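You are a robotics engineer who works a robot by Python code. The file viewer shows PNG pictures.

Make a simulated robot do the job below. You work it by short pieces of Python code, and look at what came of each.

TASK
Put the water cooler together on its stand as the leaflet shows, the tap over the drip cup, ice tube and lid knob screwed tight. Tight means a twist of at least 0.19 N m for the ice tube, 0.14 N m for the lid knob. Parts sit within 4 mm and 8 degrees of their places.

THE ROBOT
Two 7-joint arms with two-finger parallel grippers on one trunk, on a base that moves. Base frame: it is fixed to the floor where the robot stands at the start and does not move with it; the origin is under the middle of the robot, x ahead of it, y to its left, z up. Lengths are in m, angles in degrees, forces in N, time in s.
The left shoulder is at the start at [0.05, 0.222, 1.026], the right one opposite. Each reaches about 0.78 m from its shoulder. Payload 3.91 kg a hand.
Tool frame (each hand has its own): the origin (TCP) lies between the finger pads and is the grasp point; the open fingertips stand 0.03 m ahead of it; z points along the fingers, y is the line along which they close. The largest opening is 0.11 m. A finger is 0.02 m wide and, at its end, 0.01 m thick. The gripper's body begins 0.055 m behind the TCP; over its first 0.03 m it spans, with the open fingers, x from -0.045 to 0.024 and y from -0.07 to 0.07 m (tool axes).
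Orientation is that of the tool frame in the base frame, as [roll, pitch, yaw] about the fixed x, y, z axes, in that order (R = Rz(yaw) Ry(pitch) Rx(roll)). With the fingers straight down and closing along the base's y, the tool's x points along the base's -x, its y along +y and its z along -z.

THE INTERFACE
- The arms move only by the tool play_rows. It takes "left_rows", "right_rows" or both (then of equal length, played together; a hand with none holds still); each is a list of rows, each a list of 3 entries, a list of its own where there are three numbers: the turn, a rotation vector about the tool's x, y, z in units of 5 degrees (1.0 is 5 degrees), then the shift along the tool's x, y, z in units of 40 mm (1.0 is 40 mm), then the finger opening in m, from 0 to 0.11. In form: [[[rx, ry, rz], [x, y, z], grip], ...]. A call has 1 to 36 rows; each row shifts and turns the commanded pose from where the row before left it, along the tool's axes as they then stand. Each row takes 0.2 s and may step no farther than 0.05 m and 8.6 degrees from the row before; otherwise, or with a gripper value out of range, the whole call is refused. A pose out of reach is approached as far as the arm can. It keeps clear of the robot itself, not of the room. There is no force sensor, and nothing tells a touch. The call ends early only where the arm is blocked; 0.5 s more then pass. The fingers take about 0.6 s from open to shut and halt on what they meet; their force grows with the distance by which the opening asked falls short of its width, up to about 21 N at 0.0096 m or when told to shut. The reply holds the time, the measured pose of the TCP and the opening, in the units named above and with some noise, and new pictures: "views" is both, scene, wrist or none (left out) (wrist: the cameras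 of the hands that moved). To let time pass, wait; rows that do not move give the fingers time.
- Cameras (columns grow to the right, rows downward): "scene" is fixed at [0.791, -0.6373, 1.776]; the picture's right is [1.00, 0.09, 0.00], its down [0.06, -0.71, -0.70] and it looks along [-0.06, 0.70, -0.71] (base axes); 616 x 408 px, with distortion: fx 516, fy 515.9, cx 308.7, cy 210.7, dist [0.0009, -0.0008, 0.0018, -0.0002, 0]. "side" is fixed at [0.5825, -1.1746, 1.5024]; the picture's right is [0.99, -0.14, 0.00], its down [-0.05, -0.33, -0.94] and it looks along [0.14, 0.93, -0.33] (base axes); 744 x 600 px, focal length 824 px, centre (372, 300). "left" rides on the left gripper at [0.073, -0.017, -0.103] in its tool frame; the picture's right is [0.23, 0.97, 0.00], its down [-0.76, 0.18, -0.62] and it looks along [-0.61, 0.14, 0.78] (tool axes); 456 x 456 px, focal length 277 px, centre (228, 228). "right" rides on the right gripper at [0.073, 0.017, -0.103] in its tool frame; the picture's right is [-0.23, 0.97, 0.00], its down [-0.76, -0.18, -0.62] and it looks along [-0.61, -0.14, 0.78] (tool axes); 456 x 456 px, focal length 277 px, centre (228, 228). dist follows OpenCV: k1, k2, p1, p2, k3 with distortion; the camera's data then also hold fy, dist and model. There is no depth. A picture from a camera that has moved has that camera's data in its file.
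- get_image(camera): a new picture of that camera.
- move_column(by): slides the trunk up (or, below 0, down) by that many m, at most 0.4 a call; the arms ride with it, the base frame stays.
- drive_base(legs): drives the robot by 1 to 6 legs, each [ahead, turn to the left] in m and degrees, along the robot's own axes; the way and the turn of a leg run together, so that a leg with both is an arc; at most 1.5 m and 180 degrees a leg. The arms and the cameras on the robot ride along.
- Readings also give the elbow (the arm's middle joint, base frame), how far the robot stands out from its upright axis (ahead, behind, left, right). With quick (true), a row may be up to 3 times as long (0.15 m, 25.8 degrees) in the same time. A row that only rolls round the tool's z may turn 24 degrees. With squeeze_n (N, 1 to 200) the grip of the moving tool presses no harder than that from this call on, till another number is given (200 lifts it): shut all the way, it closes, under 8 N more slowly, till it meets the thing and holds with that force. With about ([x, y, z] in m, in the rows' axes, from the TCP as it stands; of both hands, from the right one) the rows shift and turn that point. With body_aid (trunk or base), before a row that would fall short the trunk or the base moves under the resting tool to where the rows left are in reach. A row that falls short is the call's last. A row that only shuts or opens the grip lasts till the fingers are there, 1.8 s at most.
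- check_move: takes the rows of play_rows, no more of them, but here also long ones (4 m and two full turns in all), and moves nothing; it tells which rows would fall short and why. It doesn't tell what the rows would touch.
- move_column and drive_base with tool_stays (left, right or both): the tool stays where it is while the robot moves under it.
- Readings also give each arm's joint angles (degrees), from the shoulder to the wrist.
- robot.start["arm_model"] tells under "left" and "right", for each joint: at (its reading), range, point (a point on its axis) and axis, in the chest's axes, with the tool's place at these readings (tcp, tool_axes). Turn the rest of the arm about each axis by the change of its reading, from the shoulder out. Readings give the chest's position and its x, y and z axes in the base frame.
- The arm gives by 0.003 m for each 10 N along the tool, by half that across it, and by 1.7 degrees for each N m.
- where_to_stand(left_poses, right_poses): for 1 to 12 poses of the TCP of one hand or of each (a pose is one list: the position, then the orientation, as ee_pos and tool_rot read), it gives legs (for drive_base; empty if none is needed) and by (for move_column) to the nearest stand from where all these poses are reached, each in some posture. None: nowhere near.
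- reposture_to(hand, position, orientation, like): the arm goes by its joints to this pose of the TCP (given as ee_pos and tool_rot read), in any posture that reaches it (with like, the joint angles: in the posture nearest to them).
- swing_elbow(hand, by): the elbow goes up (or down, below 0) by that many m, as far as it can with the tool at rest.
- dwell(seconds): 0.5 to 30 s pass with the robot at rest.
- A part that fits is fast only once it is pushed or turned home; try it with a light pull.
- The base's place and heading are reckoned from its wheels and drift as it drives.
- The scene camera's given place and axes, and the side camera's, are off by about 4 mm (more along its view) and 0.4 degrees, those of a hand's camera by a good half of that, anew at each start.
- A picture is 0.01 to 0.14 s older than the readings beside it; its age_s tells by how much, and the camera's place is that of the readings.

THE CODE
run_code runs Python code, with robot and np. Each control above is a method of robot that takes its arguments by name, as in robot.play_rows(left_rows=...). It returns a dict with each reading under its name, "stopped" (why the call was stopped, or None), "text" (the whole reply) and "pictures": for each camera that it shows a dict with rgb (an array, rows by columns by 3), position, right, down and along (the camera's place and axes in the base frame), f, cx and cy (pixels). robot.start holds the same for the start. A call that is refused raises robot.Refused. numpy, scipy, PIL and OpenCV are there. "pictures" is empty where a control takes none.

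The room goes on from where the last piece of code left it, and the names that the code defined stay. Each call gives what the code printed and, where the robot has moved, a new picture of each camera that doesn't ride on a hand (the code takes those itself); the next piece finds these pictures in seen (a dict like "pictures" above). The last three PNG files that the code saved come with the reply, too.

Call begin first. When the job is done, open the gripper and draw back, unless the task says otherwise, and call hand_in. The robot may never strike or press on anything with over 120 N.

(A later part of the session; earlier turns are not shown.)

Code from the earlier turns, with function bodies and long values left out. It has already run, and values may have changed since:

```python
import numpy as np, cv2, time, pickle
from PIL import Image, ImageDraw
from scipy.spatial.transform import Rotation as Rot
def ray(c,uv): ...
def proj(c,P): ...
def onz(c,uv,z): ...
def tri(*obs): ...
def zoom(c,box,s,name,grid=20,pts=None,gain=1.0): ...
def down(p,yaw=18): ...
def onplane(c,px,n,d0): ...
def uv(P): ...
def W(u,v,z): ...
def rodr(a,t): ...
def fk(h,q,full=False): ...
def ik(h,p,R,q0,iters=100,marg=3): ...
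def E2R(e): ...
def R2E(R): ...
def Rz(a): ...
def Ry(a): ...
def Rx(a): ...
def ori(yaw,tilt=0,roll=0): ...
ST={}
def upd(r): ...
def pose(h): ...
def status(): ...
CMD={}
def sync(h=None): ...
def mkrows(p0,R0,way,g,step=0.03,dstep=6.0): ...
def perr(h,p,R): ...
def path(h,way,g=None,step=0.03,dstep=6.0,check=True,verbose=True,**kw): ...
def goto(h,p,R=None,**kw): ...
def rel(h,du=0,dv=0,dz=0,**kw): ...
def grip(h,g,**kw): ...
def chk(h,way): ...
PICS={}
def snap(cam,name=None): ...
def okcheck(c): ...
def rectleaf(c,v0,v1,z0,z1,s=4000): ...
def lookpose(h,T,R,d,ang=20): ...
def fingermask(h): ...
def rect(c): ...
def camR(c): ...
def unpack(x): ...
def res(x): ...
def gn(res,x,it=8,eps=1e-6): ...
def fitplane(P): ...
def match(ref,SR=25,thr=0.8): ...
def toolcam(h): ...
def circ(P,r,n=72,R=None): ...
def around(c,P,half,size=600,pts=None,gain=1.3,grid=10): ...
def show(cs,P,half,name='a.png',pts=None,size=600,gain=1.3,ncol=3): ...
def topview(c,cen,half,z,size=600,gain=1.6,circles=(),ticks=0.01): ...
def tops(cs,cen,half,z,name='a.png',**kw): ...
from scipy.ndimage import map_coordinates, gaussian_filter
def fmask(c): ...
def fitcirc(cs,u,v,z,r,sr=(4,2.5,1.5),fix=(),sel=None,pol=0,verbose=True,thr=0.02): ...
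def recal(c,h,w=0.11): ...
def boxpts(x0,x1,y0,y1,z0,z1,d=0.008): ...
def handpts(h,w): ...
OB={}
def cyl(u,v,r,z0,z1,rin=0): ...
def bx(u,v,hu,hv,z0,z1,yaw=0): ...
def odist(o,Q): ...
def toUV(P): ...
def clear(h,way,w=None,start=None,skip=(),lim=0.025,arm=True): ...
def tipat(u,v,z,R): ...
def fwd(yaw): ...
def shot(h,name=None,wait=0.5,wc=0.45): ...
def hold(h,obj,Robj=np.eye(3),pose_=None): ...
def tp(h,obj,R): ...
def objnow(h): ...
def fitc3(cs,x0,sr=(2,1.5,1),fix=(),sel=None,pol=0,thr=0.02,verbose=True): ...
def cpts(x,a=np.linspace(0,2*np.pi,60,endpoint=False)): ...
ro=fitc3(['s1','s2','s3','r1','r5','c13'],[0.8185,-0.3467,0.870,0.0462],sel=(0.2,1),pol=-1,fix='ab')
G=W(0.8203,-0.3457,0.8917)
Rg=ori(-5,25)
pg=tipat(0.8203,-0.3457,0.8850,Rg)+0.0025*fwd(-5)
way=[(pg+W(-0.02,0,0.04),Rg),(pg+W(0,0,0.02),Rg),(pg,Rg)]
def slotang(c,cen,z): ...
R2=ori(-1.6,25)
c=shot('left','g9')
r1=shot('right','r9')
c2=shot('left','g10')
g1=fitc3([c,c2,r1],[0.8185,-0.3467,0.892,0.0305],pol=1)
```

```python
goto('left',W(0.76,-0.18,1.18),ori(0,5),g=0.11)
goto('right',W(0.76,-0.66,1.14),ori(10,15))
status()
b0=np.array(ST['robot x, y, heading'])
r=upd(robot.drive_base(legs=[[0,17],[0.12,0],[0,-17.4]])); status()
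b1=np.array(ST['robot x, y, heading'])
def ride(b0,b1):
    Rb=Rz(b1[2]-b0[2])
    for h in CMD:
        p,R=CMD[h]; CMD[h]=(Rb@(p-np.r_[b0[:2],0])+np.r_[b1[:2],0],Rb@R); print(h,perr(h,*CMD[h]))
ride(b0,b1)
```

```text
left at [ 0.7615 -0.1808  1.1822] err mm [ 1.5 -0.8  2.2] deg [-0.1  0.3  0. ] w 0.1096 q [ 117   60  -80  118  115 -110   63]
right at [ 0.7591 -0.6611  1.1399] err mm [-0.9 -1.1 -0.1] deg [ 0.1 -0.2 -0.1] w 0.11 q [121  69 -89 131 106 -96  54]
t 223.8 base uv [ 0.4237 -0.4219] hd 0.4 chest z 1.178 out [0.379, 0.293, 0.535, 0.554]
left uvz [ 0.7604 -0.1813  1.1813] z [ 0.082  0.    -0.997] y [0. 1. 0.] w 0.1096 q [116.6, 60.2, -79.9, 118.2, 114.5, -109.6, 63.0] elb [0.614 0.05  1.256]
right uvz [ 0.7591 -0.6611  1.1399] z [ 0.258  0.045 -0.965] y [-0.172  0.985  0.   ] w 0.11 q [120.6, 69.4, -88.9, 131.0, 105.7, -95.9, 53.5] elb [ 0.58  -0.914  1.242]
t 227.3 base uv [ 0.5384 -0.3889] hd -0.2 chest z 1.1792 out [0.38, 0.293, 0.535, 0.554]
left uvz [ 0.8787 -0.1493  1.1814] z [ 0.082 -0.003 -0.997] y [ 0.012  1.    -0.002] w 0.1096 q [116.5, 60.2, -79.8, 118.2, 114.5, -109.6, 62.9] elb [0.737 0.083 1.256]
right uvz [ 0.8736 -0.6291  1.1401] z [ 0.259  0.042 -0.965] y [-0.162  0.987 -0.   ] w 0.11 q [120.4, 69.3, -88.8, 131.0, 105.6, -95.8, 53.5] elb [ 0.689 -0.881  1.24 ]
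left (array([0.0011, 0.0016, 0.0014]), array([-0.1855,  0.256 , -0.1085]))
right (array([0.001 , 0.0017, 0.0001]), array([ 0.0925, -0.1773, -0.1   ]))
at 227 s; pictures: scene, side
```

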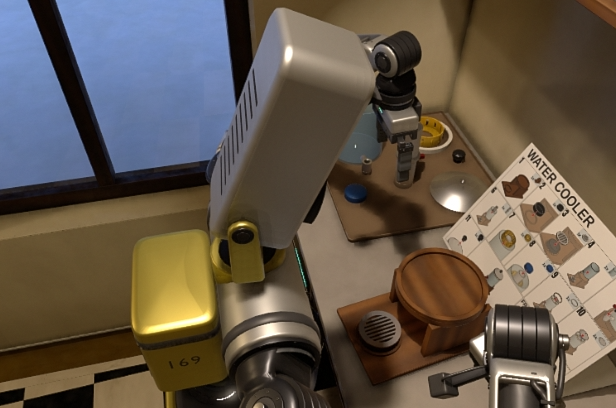

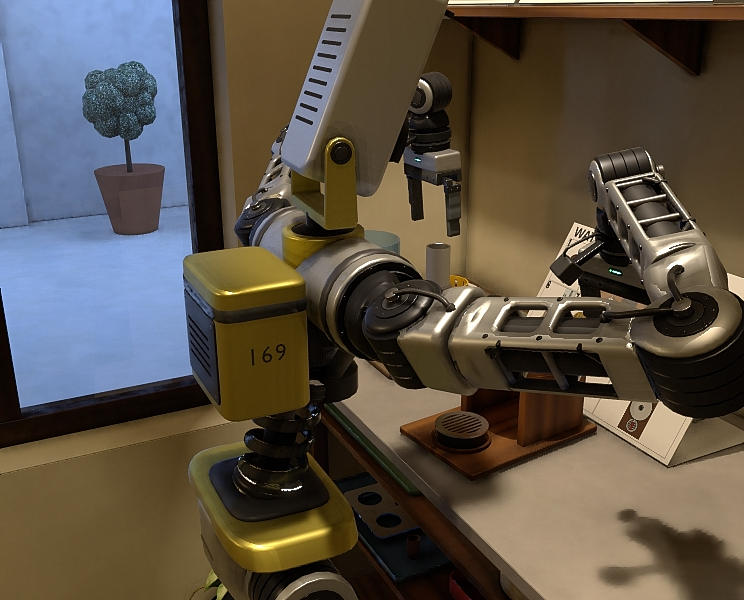

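```python
BIAS={'left':[],'right':[]}
def look(h,T,R,d,name,ang=20,via=(),lim=0.012):
    p=lookpose(h,T,R,d,ang); way=list(via)+[(p,R)]
    b=clear(h,way)
    if b and min(b.values())<lim: print('too close, skipped',name); return None
    try: path(h,way)
    except RuntimeError: return None
    return shot(h,name)
T=W(0.92,-0.335,0.985)
look('right',T,ori(60,30),0.27,'t1'); look('right',T,ori(100,30),0.27,'t2')
goto('right',W(0.85,-0.66,1.14),ori(30,20))
look('left',T,ori(-60,25),0.27,'t3'); look('left',T,ori(-10,0),0.27,'t4',ang=22)
top=fitc3(['t1','t2','t3','t4'],[0.938,-0.3315,0.9856,0.0748],pol=1,sel=(-1,0),fix='ab',sr=(3,2,1.5))
topo=fitc3(['t1','t2','t3','t4'],[top[0],top[1],0.9856,0.085],fix='ab',sr=(2,1.5),sel=(-1,0.1))
topf=fitc3(['t1','t2','t3','t4'],[top[0],top[1],0.979,0.074],pol=-1,sel=(-1,-0.2),fix='uvab',sr=(3,2,1.5))
show(['t1','t2','t3','t4'],W(*top[:3]),0.1,pts=np.vstack([cpts(top),cpts(topo),cpts(topf)]),size=700,ncol=2)
print(np.mean(BIAS['left'],0),np.mean(BIAS['right'],0))
```

```text
clear mm: {}
right at [ 0.8886 -0.4209  1.1043] err mm [-0.1  2.4 -1.6] deg [ 0.1 -0.4 -0.2] w 0.11 q [107  41 -88 129  93 -66  31]
clear mm: {}
right at [ 0.953  -0.4219  1.105 ] err mm [ 0.3  0.9 -0.9] deg [0.2 0.  0. ] w 0.11 q [ 98  35 -82 101 116 -76 -34]
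right at [ 0.8515 -0.6606  1.1399] err mm [ 1.5 -0.6 -0.1] deg [ 0.1 -0.2  0.1] w 0.11 q [113  83 -78 134 108 -94  24]
clear mm: {}
left at [ 0.8957 -0.2549  1.1141] err mm [1.6 1.2 0.7] deg [-0.1  0.1 -0. ] w 0.1096 q [100  58 -76 129 103 -80  14]
clear mm: {}
left at [ 0.8971 -0.3123  1.1336] err mm [1.9 1.  1.3] deg [ 0.1  0.2 -0.2] w 0.1096 q [111  30 -86 109 113 -98  72]
circle uvzr [ 0.937  -0.3329  0.985   0.0757] tilt deg [0. 0.] n [80, 80, 74, 75] mad 0.13
circle uvzr [ 0.9368 -0.3328  0.9877  0.0852] tilt deg [0. 0.] n [81, 84, 73, 71] mad 0.29
circle uvzr [ 0.937  -0.3329  0.9795  0.0761] tilt deg [0. 0.] n [70, 69, 66, 54] mad 0.25
[ 1.2948  2.154   1.7214 -0.0243  0.1595 -0.1682] [-0.7876  1.3545 -0.4364  0.2051 -0.1362 -0.2089]
at 241 s; pictures: scene, side, a.png
```

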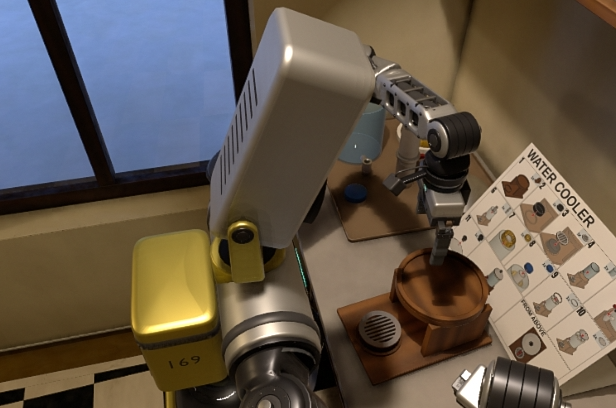

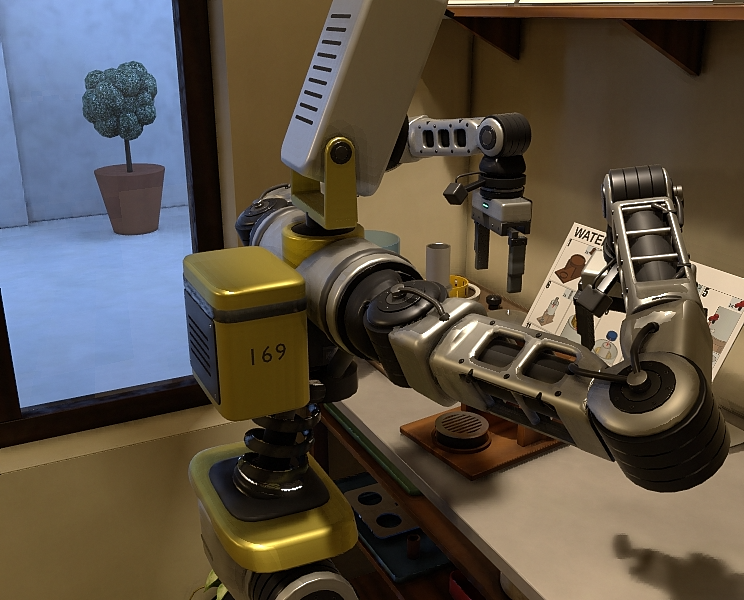

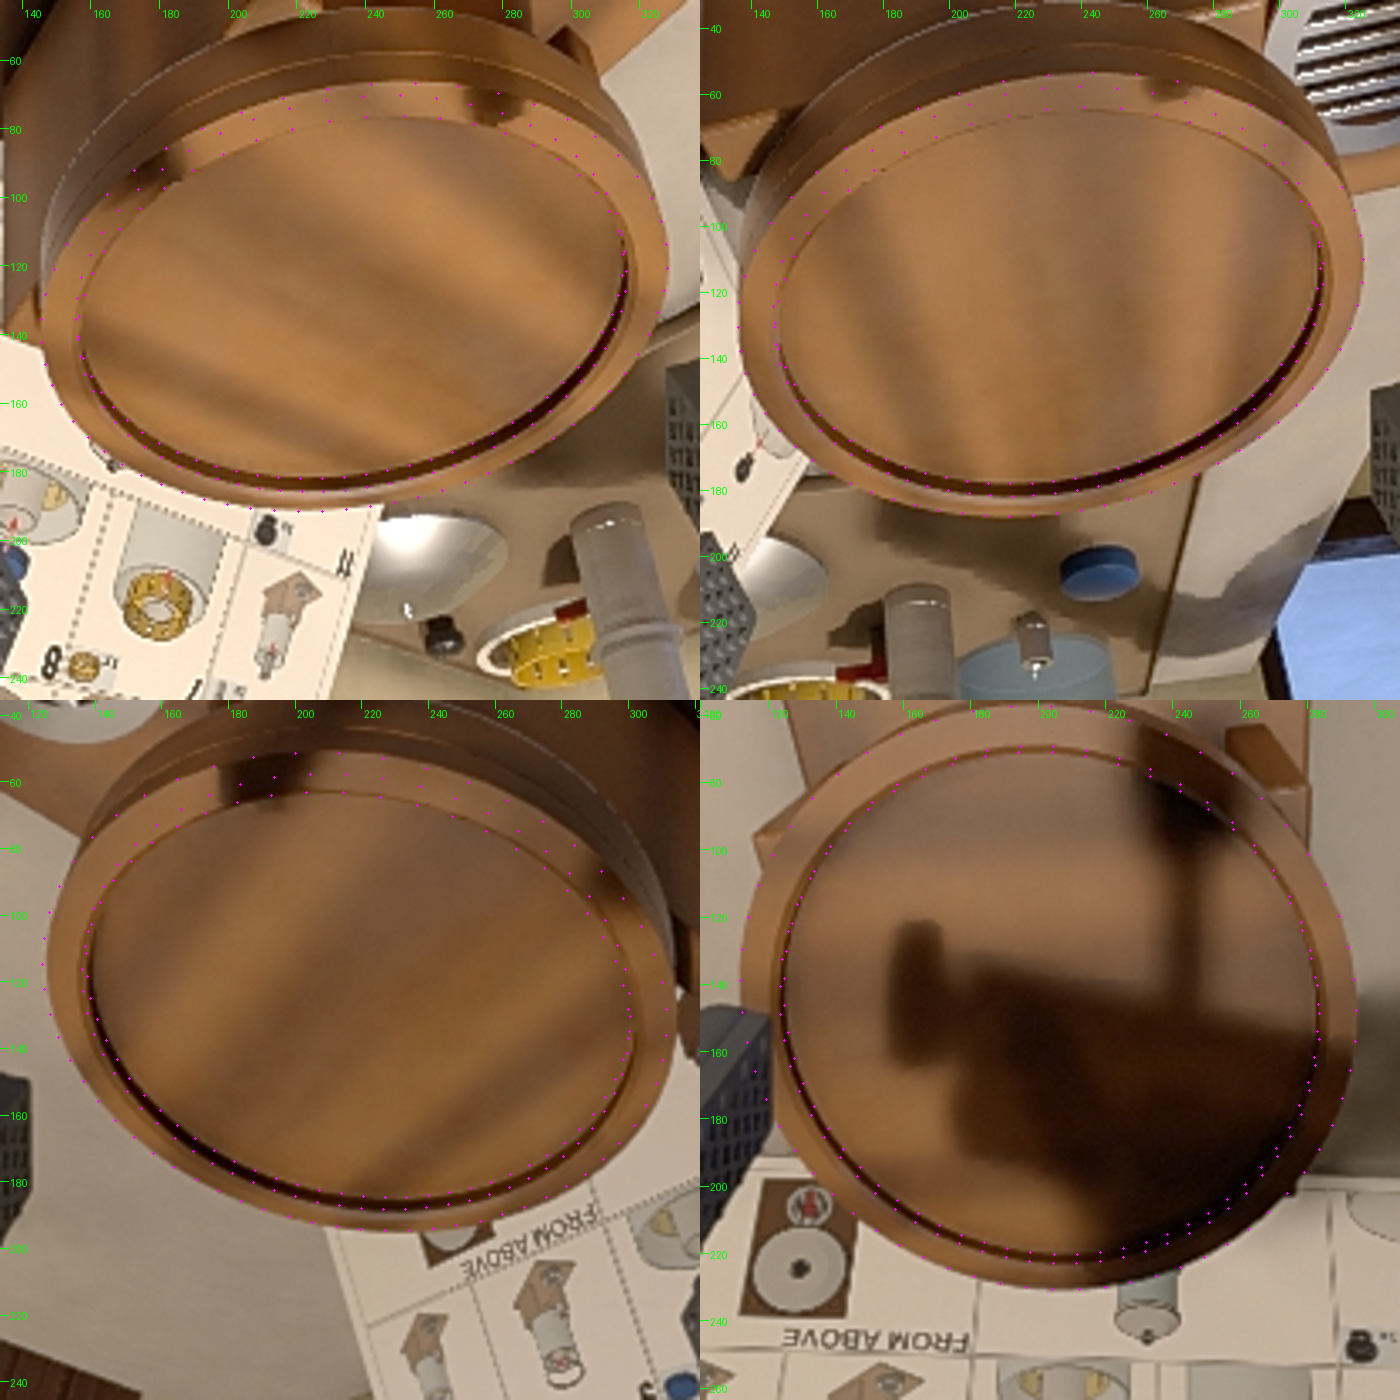

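```python
_path0=path
def path(h,way,**kw):
    r=_path0(h,way,**kw); e,a=perr(h,*CMD[h]); BIAS[h].append(np.r_[e*1000,a]); return r
def rebias(h,n=12):
    B=np.array(BIAS[h][-n:]); b=B.mean(0)*len(B)/(len(B)+1); print('rebias',h,len(B),b.round(2),'sd',B.std(0).round(2))
    CMD[h]=(CMD[h][0]+b[:3]/1000,Rot.from_rotvec(np.radians(b[3:])).as_matrix()@CMD[h][1]); BIAS[h]=[]
rebias('left'); rebias('right')
OB['standtop']=cyl(0.937,-0.3329,0.086,0.962,0.988)
T=W(0.944,0.22,0.97)
goto('left',W(0.86,-0.05,1.2),ori(10,5))
look('left',T,ori(70,15),0.33,'k1',ang=22)
look('left',T,ori(20,15),0.33,'k2',ang=20)
look('left',W(0.944,0.24,0.95),ori(55,3),0.34,'k3',ang=14)
look('left',W(1.12,0.17,0.88),ori(45,15),0.38,'k4',ang=18)
Image.fromarray(np.vstack([np.hstack([PICS[n]['rgb'][:300] if n in PICS else np.zeros((300,456,3),np.uint8) for n in r_]) for r_ in (('k1','k2'),('k3','k4'))])).resize((1824,1200),Image.BICUBIC).save('a.png')
```

```text
rebias left 2 [ 0.86  1.44  1.15 -0.02  0.11 -0.11] sd [0.66 0.65 0.62 0.08 0.04 0.16]
rebias right 2 [-0.53  0.9  -0.29  0.14 -0.09 -0.14] sd [0.27 0.78 0.17 0.06 0.21 0.01]
left at [ 0.8597 -0.0483  1.1997] err mm [-0.3  1.7 -0.3] deg [-0.5  0.2 -0.3] w 0.1096 q [ 134   76  -95  115  114 -116   54]
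clear mm: {}
left at [0.8924 0.1314 1.1526] err mm [-0.9  0.9 -0.4] deg [ 0.   0.1 -0.1] w 0.1096 q [ 147   85 -120   99   82 -114   78]
clear mm: {}
left at [0.8518 0.2044 1.1593] err mm [ 0.2 -0.1 -0.4] deg [0.2 0.3 0.2] w 0.1096 q [ 148   97 -108   89   78 -115    9]
clear mm: {}
left at [0.9188 0.2333 1.1759] err mm [ 0.9  0.8 -0.2] deg [-0.   0.2  0.1] w 0.1096 q [ 135   72 -113   54   86 -112   34]
clear mm: {}
left at [1.0296 0.106  1.1185] err mm [-0.7  1.6  0.4] deg [0.  0.1 0. ] w 0.1096 q [ 123   66 -113   76   89  -91   54]
at 254 s; pictures: scene, side, a.png
```

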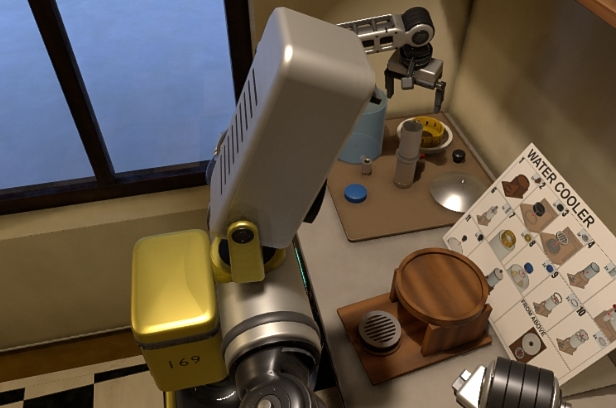

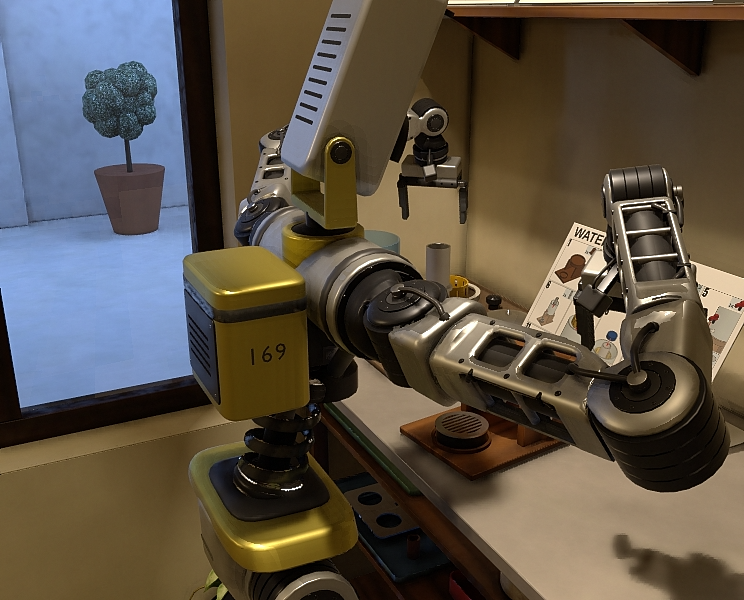

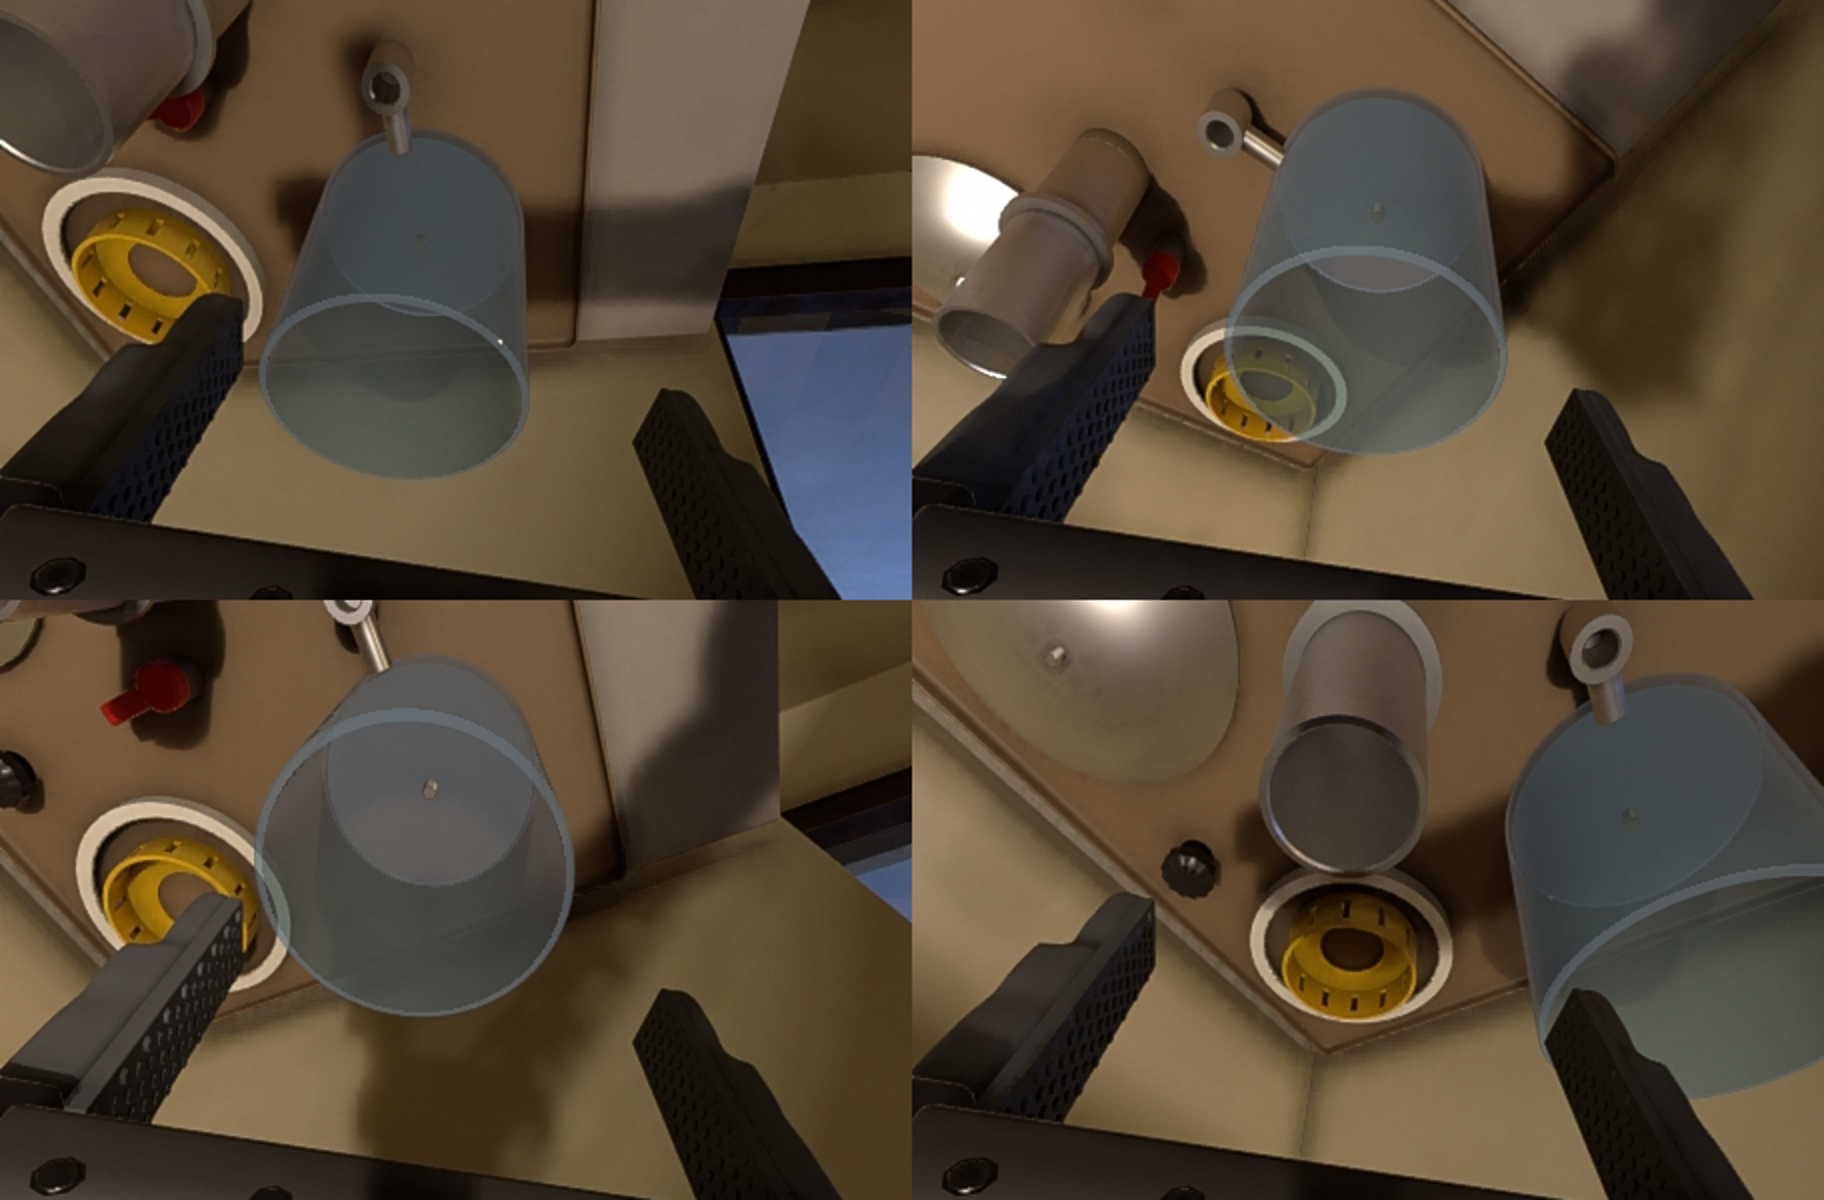

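```python
def T2(obs,k=0.5):
    P,e=tri(*[(PICS[a],(b[0]*k-0.25,b[1]*k-0.25)) for a,b in obs]); print(uv(P),e); return uv(P)
K=['k1','k2','k3','k4']
st=T2([('k1',(422,243)),('k2',(1378-912,214)),('k3',(430,792-600)),('k4',(1630-912,818-600))])
tap=T2([('k1',(386,87)),('k2',(1220-912,132)),('k4',(1602-912,646-600))])
rim=T2([('k1',(395,386)),('k2',(1365-912,349)),('k3',(414,862-600))])
kb=T2([('k3',(10,780-600)),('k4',(1188-912,872-600))])
lv=T2([('k2',(1160-912,272)),('k3',(161,686-600))])
lt=T2([('k3',(109,716-600)),('k1',(150,122))])
rimo=fitc3(K,[st[0],st[1],rim[2],0.074],pol=-1,sel=(-1,0.0),fix='ab',sr=(6,4,2,1.5))
rimi=fitc3(K,[rimo[0],rimo[1],rimo[2],rimo[3]-0.003],pol=1,fix='ab',sr=(1.5,1))
tapo=fitc3(['k1','k2','k4'],[tap[0],tap[1],tap[2],0.0125],fix='ab',sr=(2,1.5),pol=-1)
tapi=fitc3(['k1','k2','k4'],[tap[0],tap[1],tap[2],0.007],fix='ab',sr=(2,1.5),pol=1)
show(K[:3],W(*rimo[:3]),0.09,pts=np.vstack([cpts(rimo),cpts(rimi)]),gain=1.6)
show(['k1','k2','k4'],W(*tapo[:3]),0.035,'b.png',pts=np.vstack([cpts(tapo)[::2],cpts(tapi)[::3]]),gain=1.6)
show(['k3','k2','k4'],W(*st),0.02,'c.png',gain=1.6)
```

```text
[0.9513 0.2596 0.863 ] [array([-0.8, -0.1]), array([ 0.8, -0.3]), array([-0.3, -1. ]), array([0.3, 0.6])]
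[0.9466 0.1456 0.8961] [array([-0.1, -0.6]), array([0.1, 0.2]), array([0.2, 0.4])]
[0.9483 0.2526 1.012 ] [array([ 1.9, -1.8]), array([-2.5,  0.6]), array([0.9, 3.3])]
[1.2261 0.1479 0.8567] [array([-1.7,  1.2]), array([ 1.2, -1.5])]
[1.0696 0.1435 0.8896] [array([0.1, 0.1]), array([-0.1, -0.2])]
[1.0892 0.1459 0.9076] [array([ 7.3, -2.6]), array([-7.8,  1.5])]
circle uvzr [0.9544 0.2649 1.008  0.0794] tilt deg [0. 0.] n [21, 21, 77, 0] mad 0.12
circle uvzr [0.9548 0.2653 1.0075 0.0756] tilt deg [0. 0.] n [21, 47, 160, 7] mad 0.15
circle uvzr [0.9478 0.146  0.8974 0.0131] tilt deg [0. 0.] n [134, 159, 159] mad 0.18
circle uvzr [0.9475 0.1461 0.896  0.0074] tilt deg [0. 0.] n [156, 160, 160] mad 0.35
at 254 s; pictures: a.png, b.png, c.png
```

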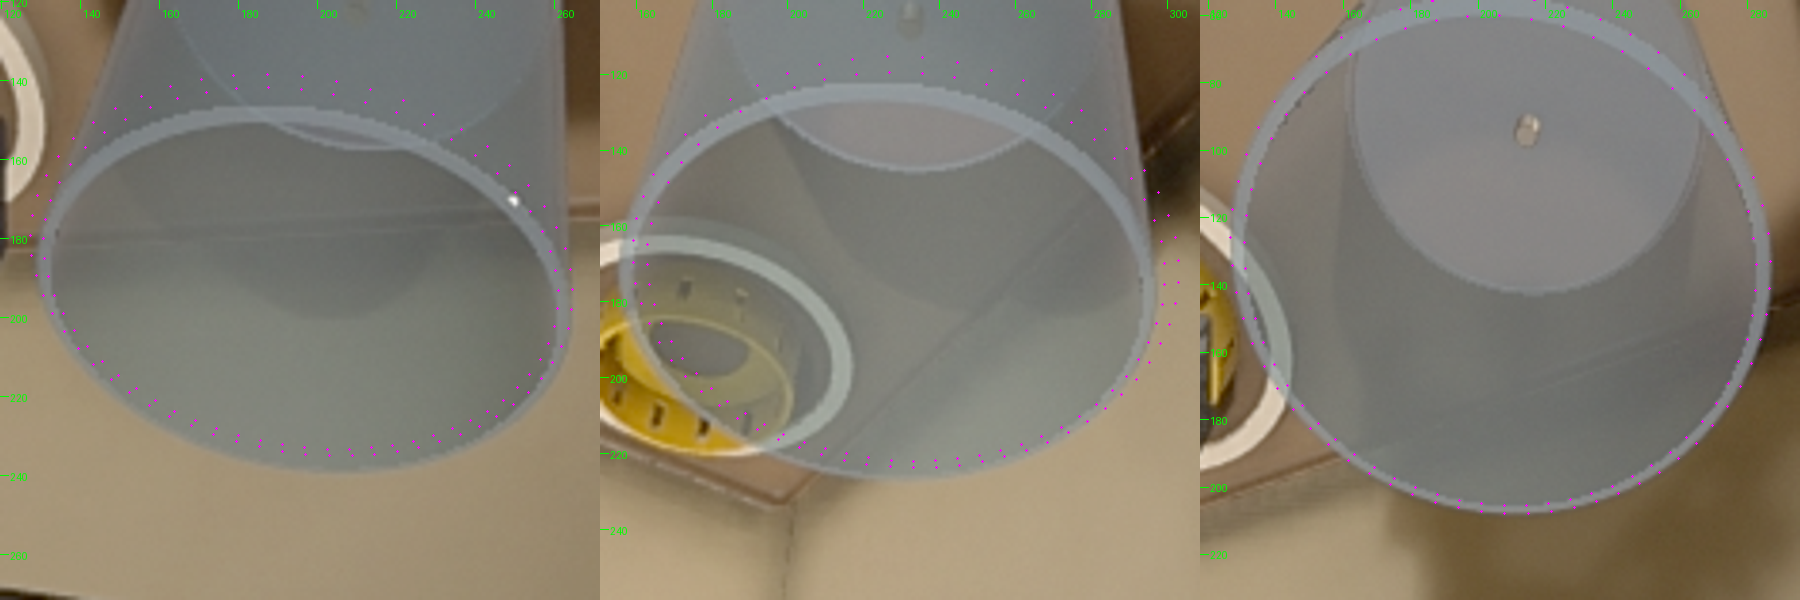

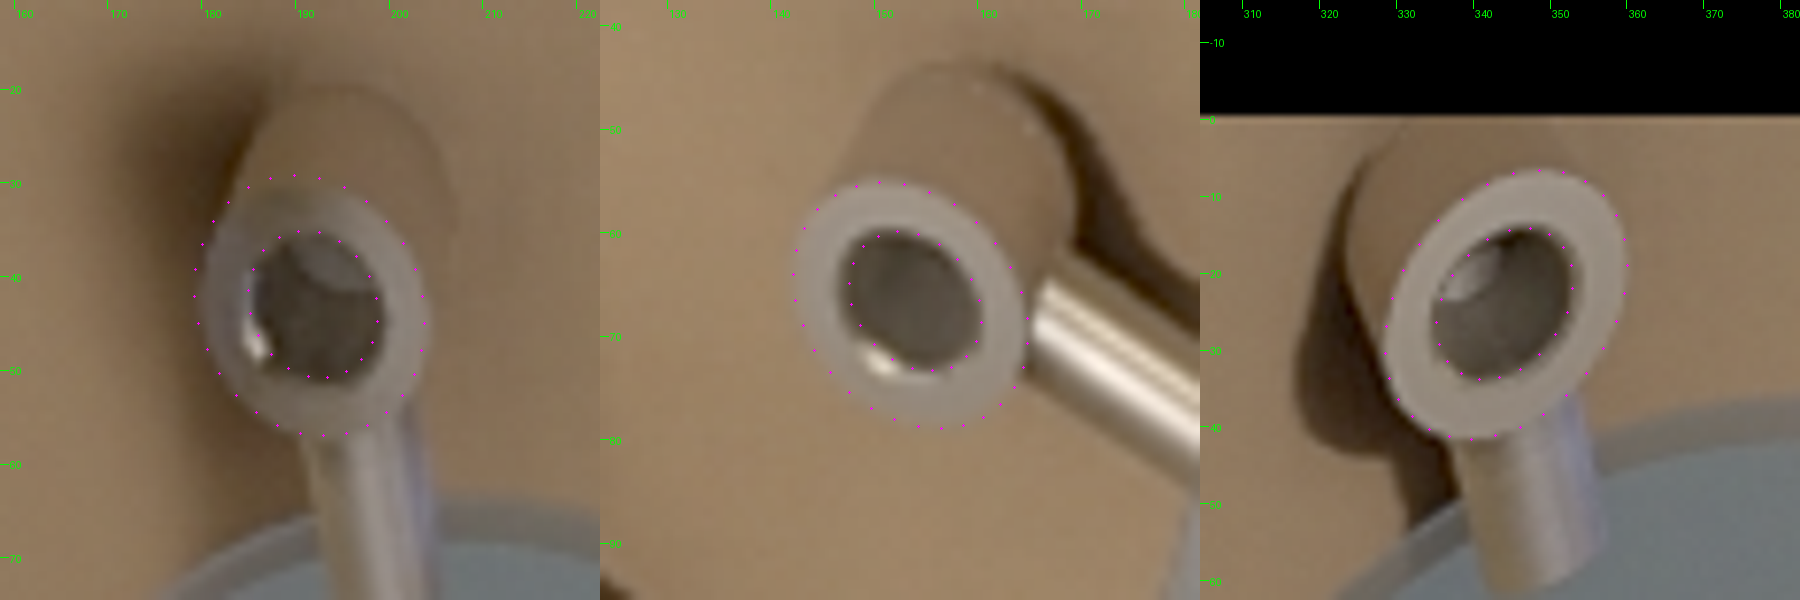

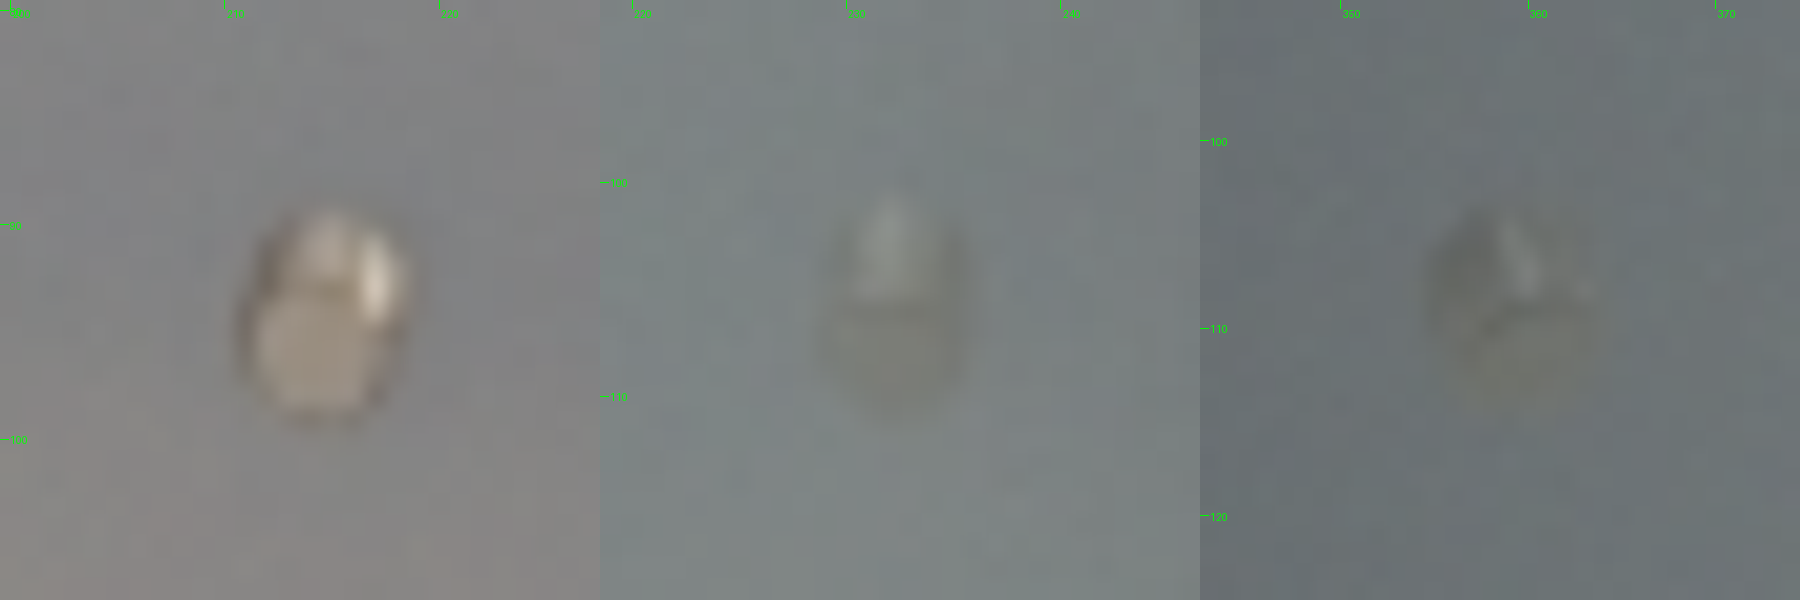

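```python
rimo=fitc3(K,[0.9513,0.2596,1.021,0.075],pol=-1,fix='uvab',sr=(4,3,2),thr=0.04)
rimo=fitc3(K,rimo,pol=-1,fix='ab',sr=(2,1.5,1),thr=0.04)
rimi=fitc3(K,[rimo[0],rimo[1],rimo[2],rimo[3]-0.0035],pol=1,fix='ab',sr=(1.5,1))
bot=fitc3(K,[rimo[0],rimo[1],0.853,rimo[3]],fix='uvrab',sr=(3,2,1.5),sel=(0.4,1))
show(K[:3],W(*rimo[:2],0.95),0.13,pts=np.vstack([cpts(rimo),cpts(rimi),cpts(bot)]),gain=1.6)
print(np.degrees(np.arctan2(tapo[1]-rimo[1],tapo[0]-rimo[0])),np.hypot(tapo[1]-rimo[1],tapo[0]-rimo[0]))
tops(['k3','k4','k1'],(1.14,0.2),0.14,0.875,'b.png',ticks=0.02)
```

```text
circle uvzr [0.9513 0.2596 1.0213 0.0753] tilt deg [0. 0.] n [85, 90, 156, 47] mad 0.39
circle uvzr [0.9508 0.2589 1.0222 0.0752] tilt deg [0. 0.] n [77, 81, 149, 47] mad 0.24
circle uvzr [0.9507 0.2586 1.0235 0.071 ] tilt deg [0. 0.] n [141, 149, 160, 42] mad 0.24
circle uvzr [0.9508 0.2589 0.8542 0.0752] tilt deg [0. 0.] n [51, 57, 55, 57] mad 0.25
-91.51955029072926 0.1129589305896572
at 254 s; pictures: a.png, b.png
```

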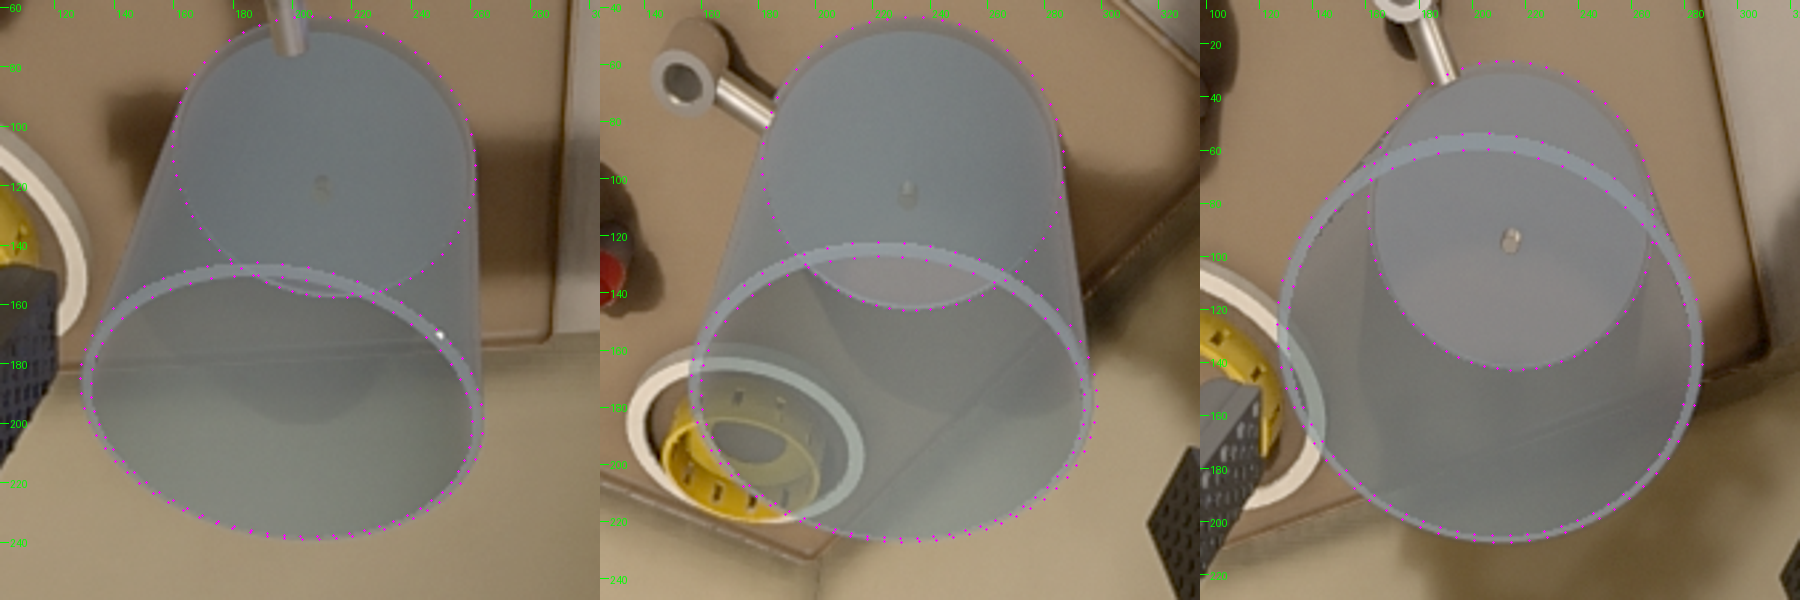

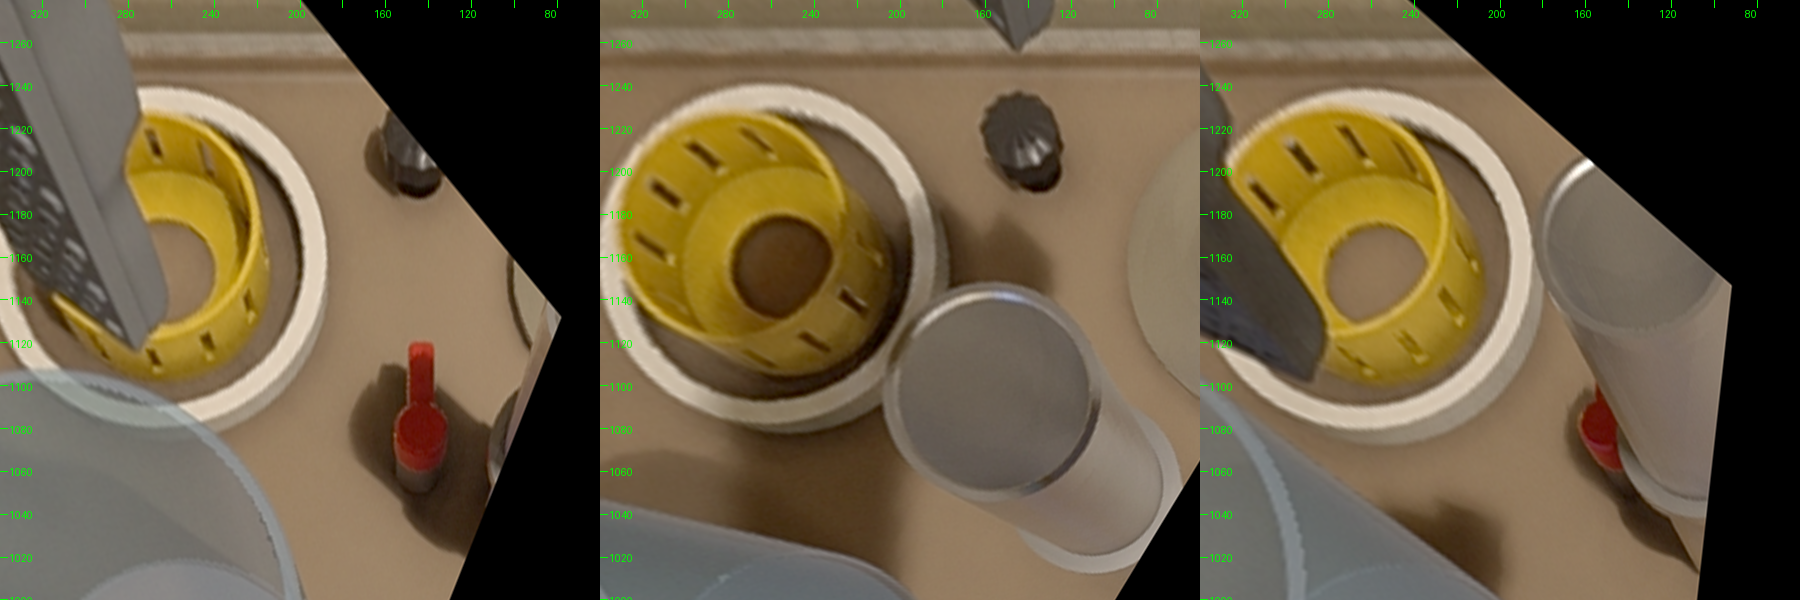

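```python
TK=np.array([0.9508,0.2588]); OB['tank']=cyl(*TK,0.075,0.853,1.023,0.0713); OB['tap']=cyl(0.9477,0.146,0.0135,0.85,0.897)
OB['lever']=bx(1.085,0.143,0.03,0.013,0.85,0.895); OB['knob']=cyl(1.21,0.14,0.019,0.85,0.89); OB['ring']=cyl(1.16,0.263,0.08,0.85,0.872,0.066); OB['basket']=cyl(1.16,0.263,0.052,0.85,0.895)
ST_C=np.array([0.937,-0.3329]); DYAW=-172.8+91.5
def az(a): return np.array([np.cos(np.radians(a)),np.sin(np.radians(a))])
phi=-150
Rg=ori(phi+270,0); pg=W(*(TK+0.0731*az(phi)),0.988)
Rp=ori(phi+270+DYAW,0); pp=W(*(ST_C+0.0731*az(phi+DYAW)),0.988+0.1265)
way=[(W(0.93,0.12,1.15),ori(80,5)),(pg+W(0,0,0.09),Rg),(pg,Rg)]
clear('left',way,0.04); chk('left',way)
chk('left',[(pp+W(0,0,0.04),Rp),(pp,Rp)])
path('left',way[:2],g=0.04); rebias('left')
c=shot('left','k5'); print(c['dev'])
rimi=fitc3([c],[*TK,1.023,0.0713],pol=1,fix='zrab',sr=(3,1.5,1))
zoom(c,(0,0,456,300),3,'a.png',gain=1.5,pts=proj(c,np.vstack([cpts([*TK,1.023,0.075]),cpts([*TK,0.853,0.075]),cpts(tapo)])))
```

```text
clear mm: {'tank-fing': 17, 'tank-body': 20}
13 every row is in reach
11 every row is in reach
left at [0.8888 0.2225 1.0796] err mm [1.3 0.3 1.6] deg [0.1 0.2 0.1] w 0.0454 q [ 124   87 -108   72   87 -106  105]
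rebias left 10 [-0.33  0.75 -0.09 -0.    0.16  0.03] sd [0.87 0.5  0.66 0.17 0.07 0.14]
[1.5 0.2 1. ]
circle uvzr [0.9507 0.2591 1.023  0.0713] tilt deg [0. 0.] n [76] mad 0.12
at 258 s; pictures: scene, side, a.png
```

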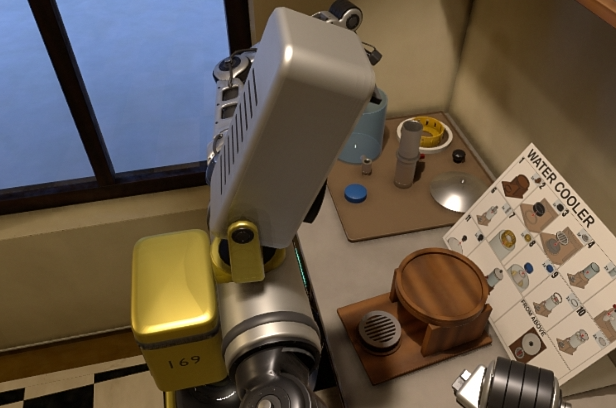

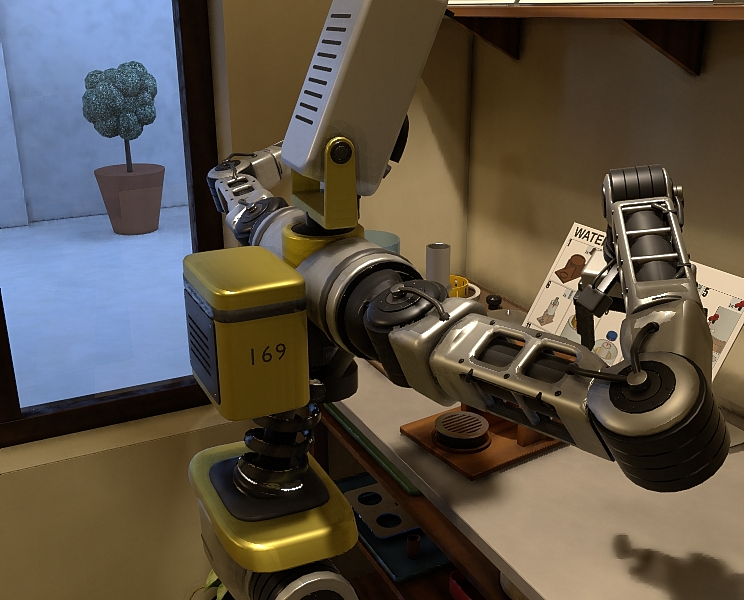

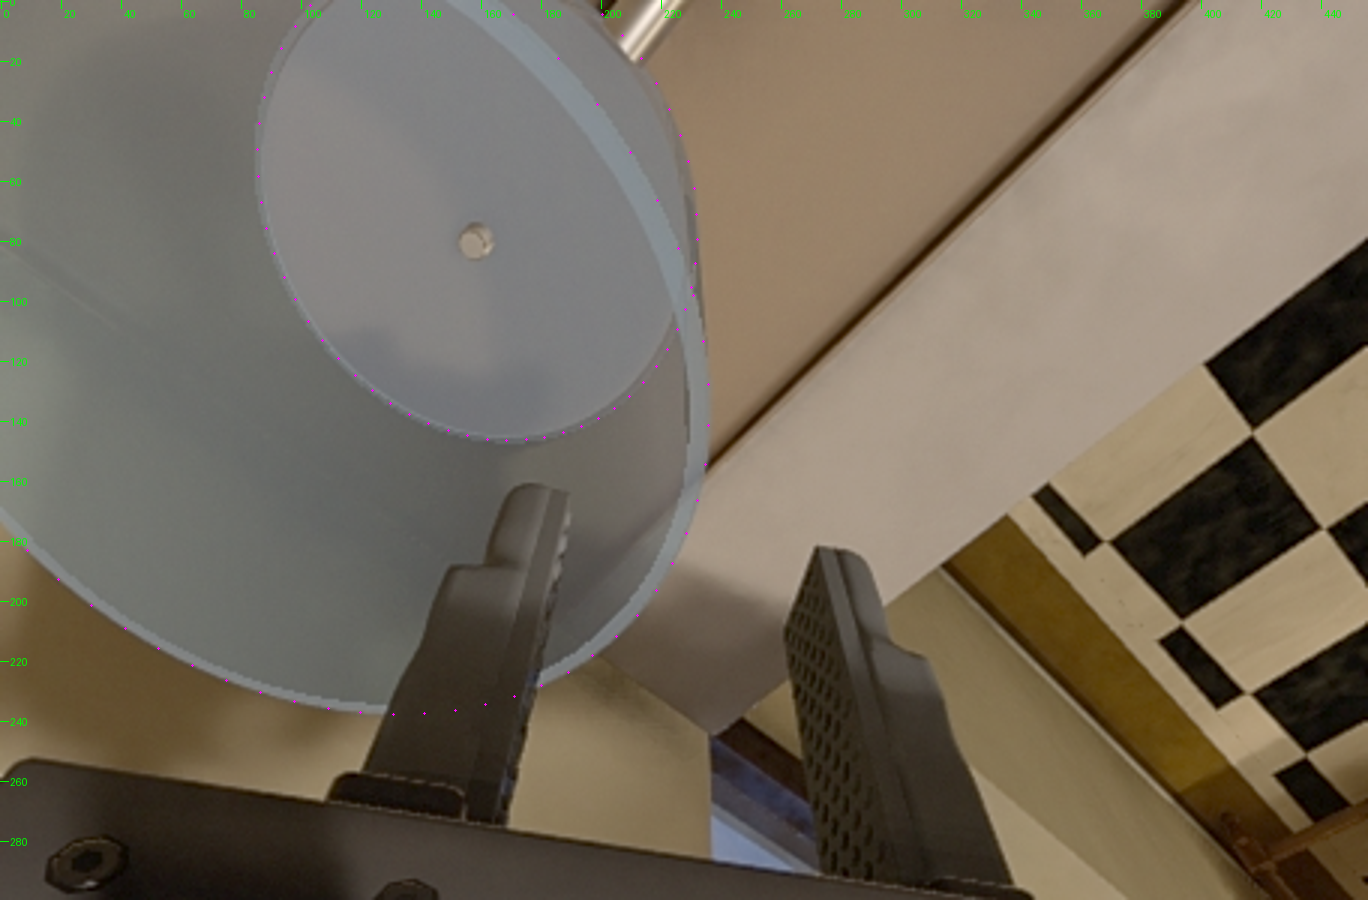

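```python
goto('left',pg,Rg,step=0.015)
grip('left',0.014); grip('left',0.0,squeeze_n=200)
c=shot('left','k6'); print(c['dev'],c['rdev'])
rel('left',dz=0.02,step=0.005)
c2=shot('left','k7',wc=0); print(c2['dev'],c2['rdev'])
a=zoom(c,(0,0,456,300),2,None,gain=1.5,pts=proj(c,np.vstack([cpts([*TK,1.023,0.075]),cpts([*TK,0.853,0.075]),cpts(tapo)])))
b=zoom(c2,(0,0,456,300),2,None,gain=1.5,pts=proj(c2,np.vstack([cpts([*TK,1.043,0.075]),cpts([*TK,0.873,0.075])])))
Image.fromarray(np.hstack([a,b])).save('a.png')
```

```text
left at [0.8877 0.2214 0.9888] err mm [ 0.2 -0.8  0.8] deg [-0.   0.1  0.1] w 0.0402 q [ 113   90 -113   75   90  -90  106]
left width 0.0138
left width 0.0043
[0.3 0.  0.4] [-0.0956 -0.0476 -0.1566]
left at [0.8863 0.2208 1.0078] err mm [-1.2 -1.4 -0.2] deg [-0.5  0.3  0.1] w 0.0043 q [ 114   90 -111   75   90  -94  106]
[-1.  -0.7 -0.5] [-0.3422 -0.1109  0.1144]
at 265 s; pictures: scene, side, a.png
```

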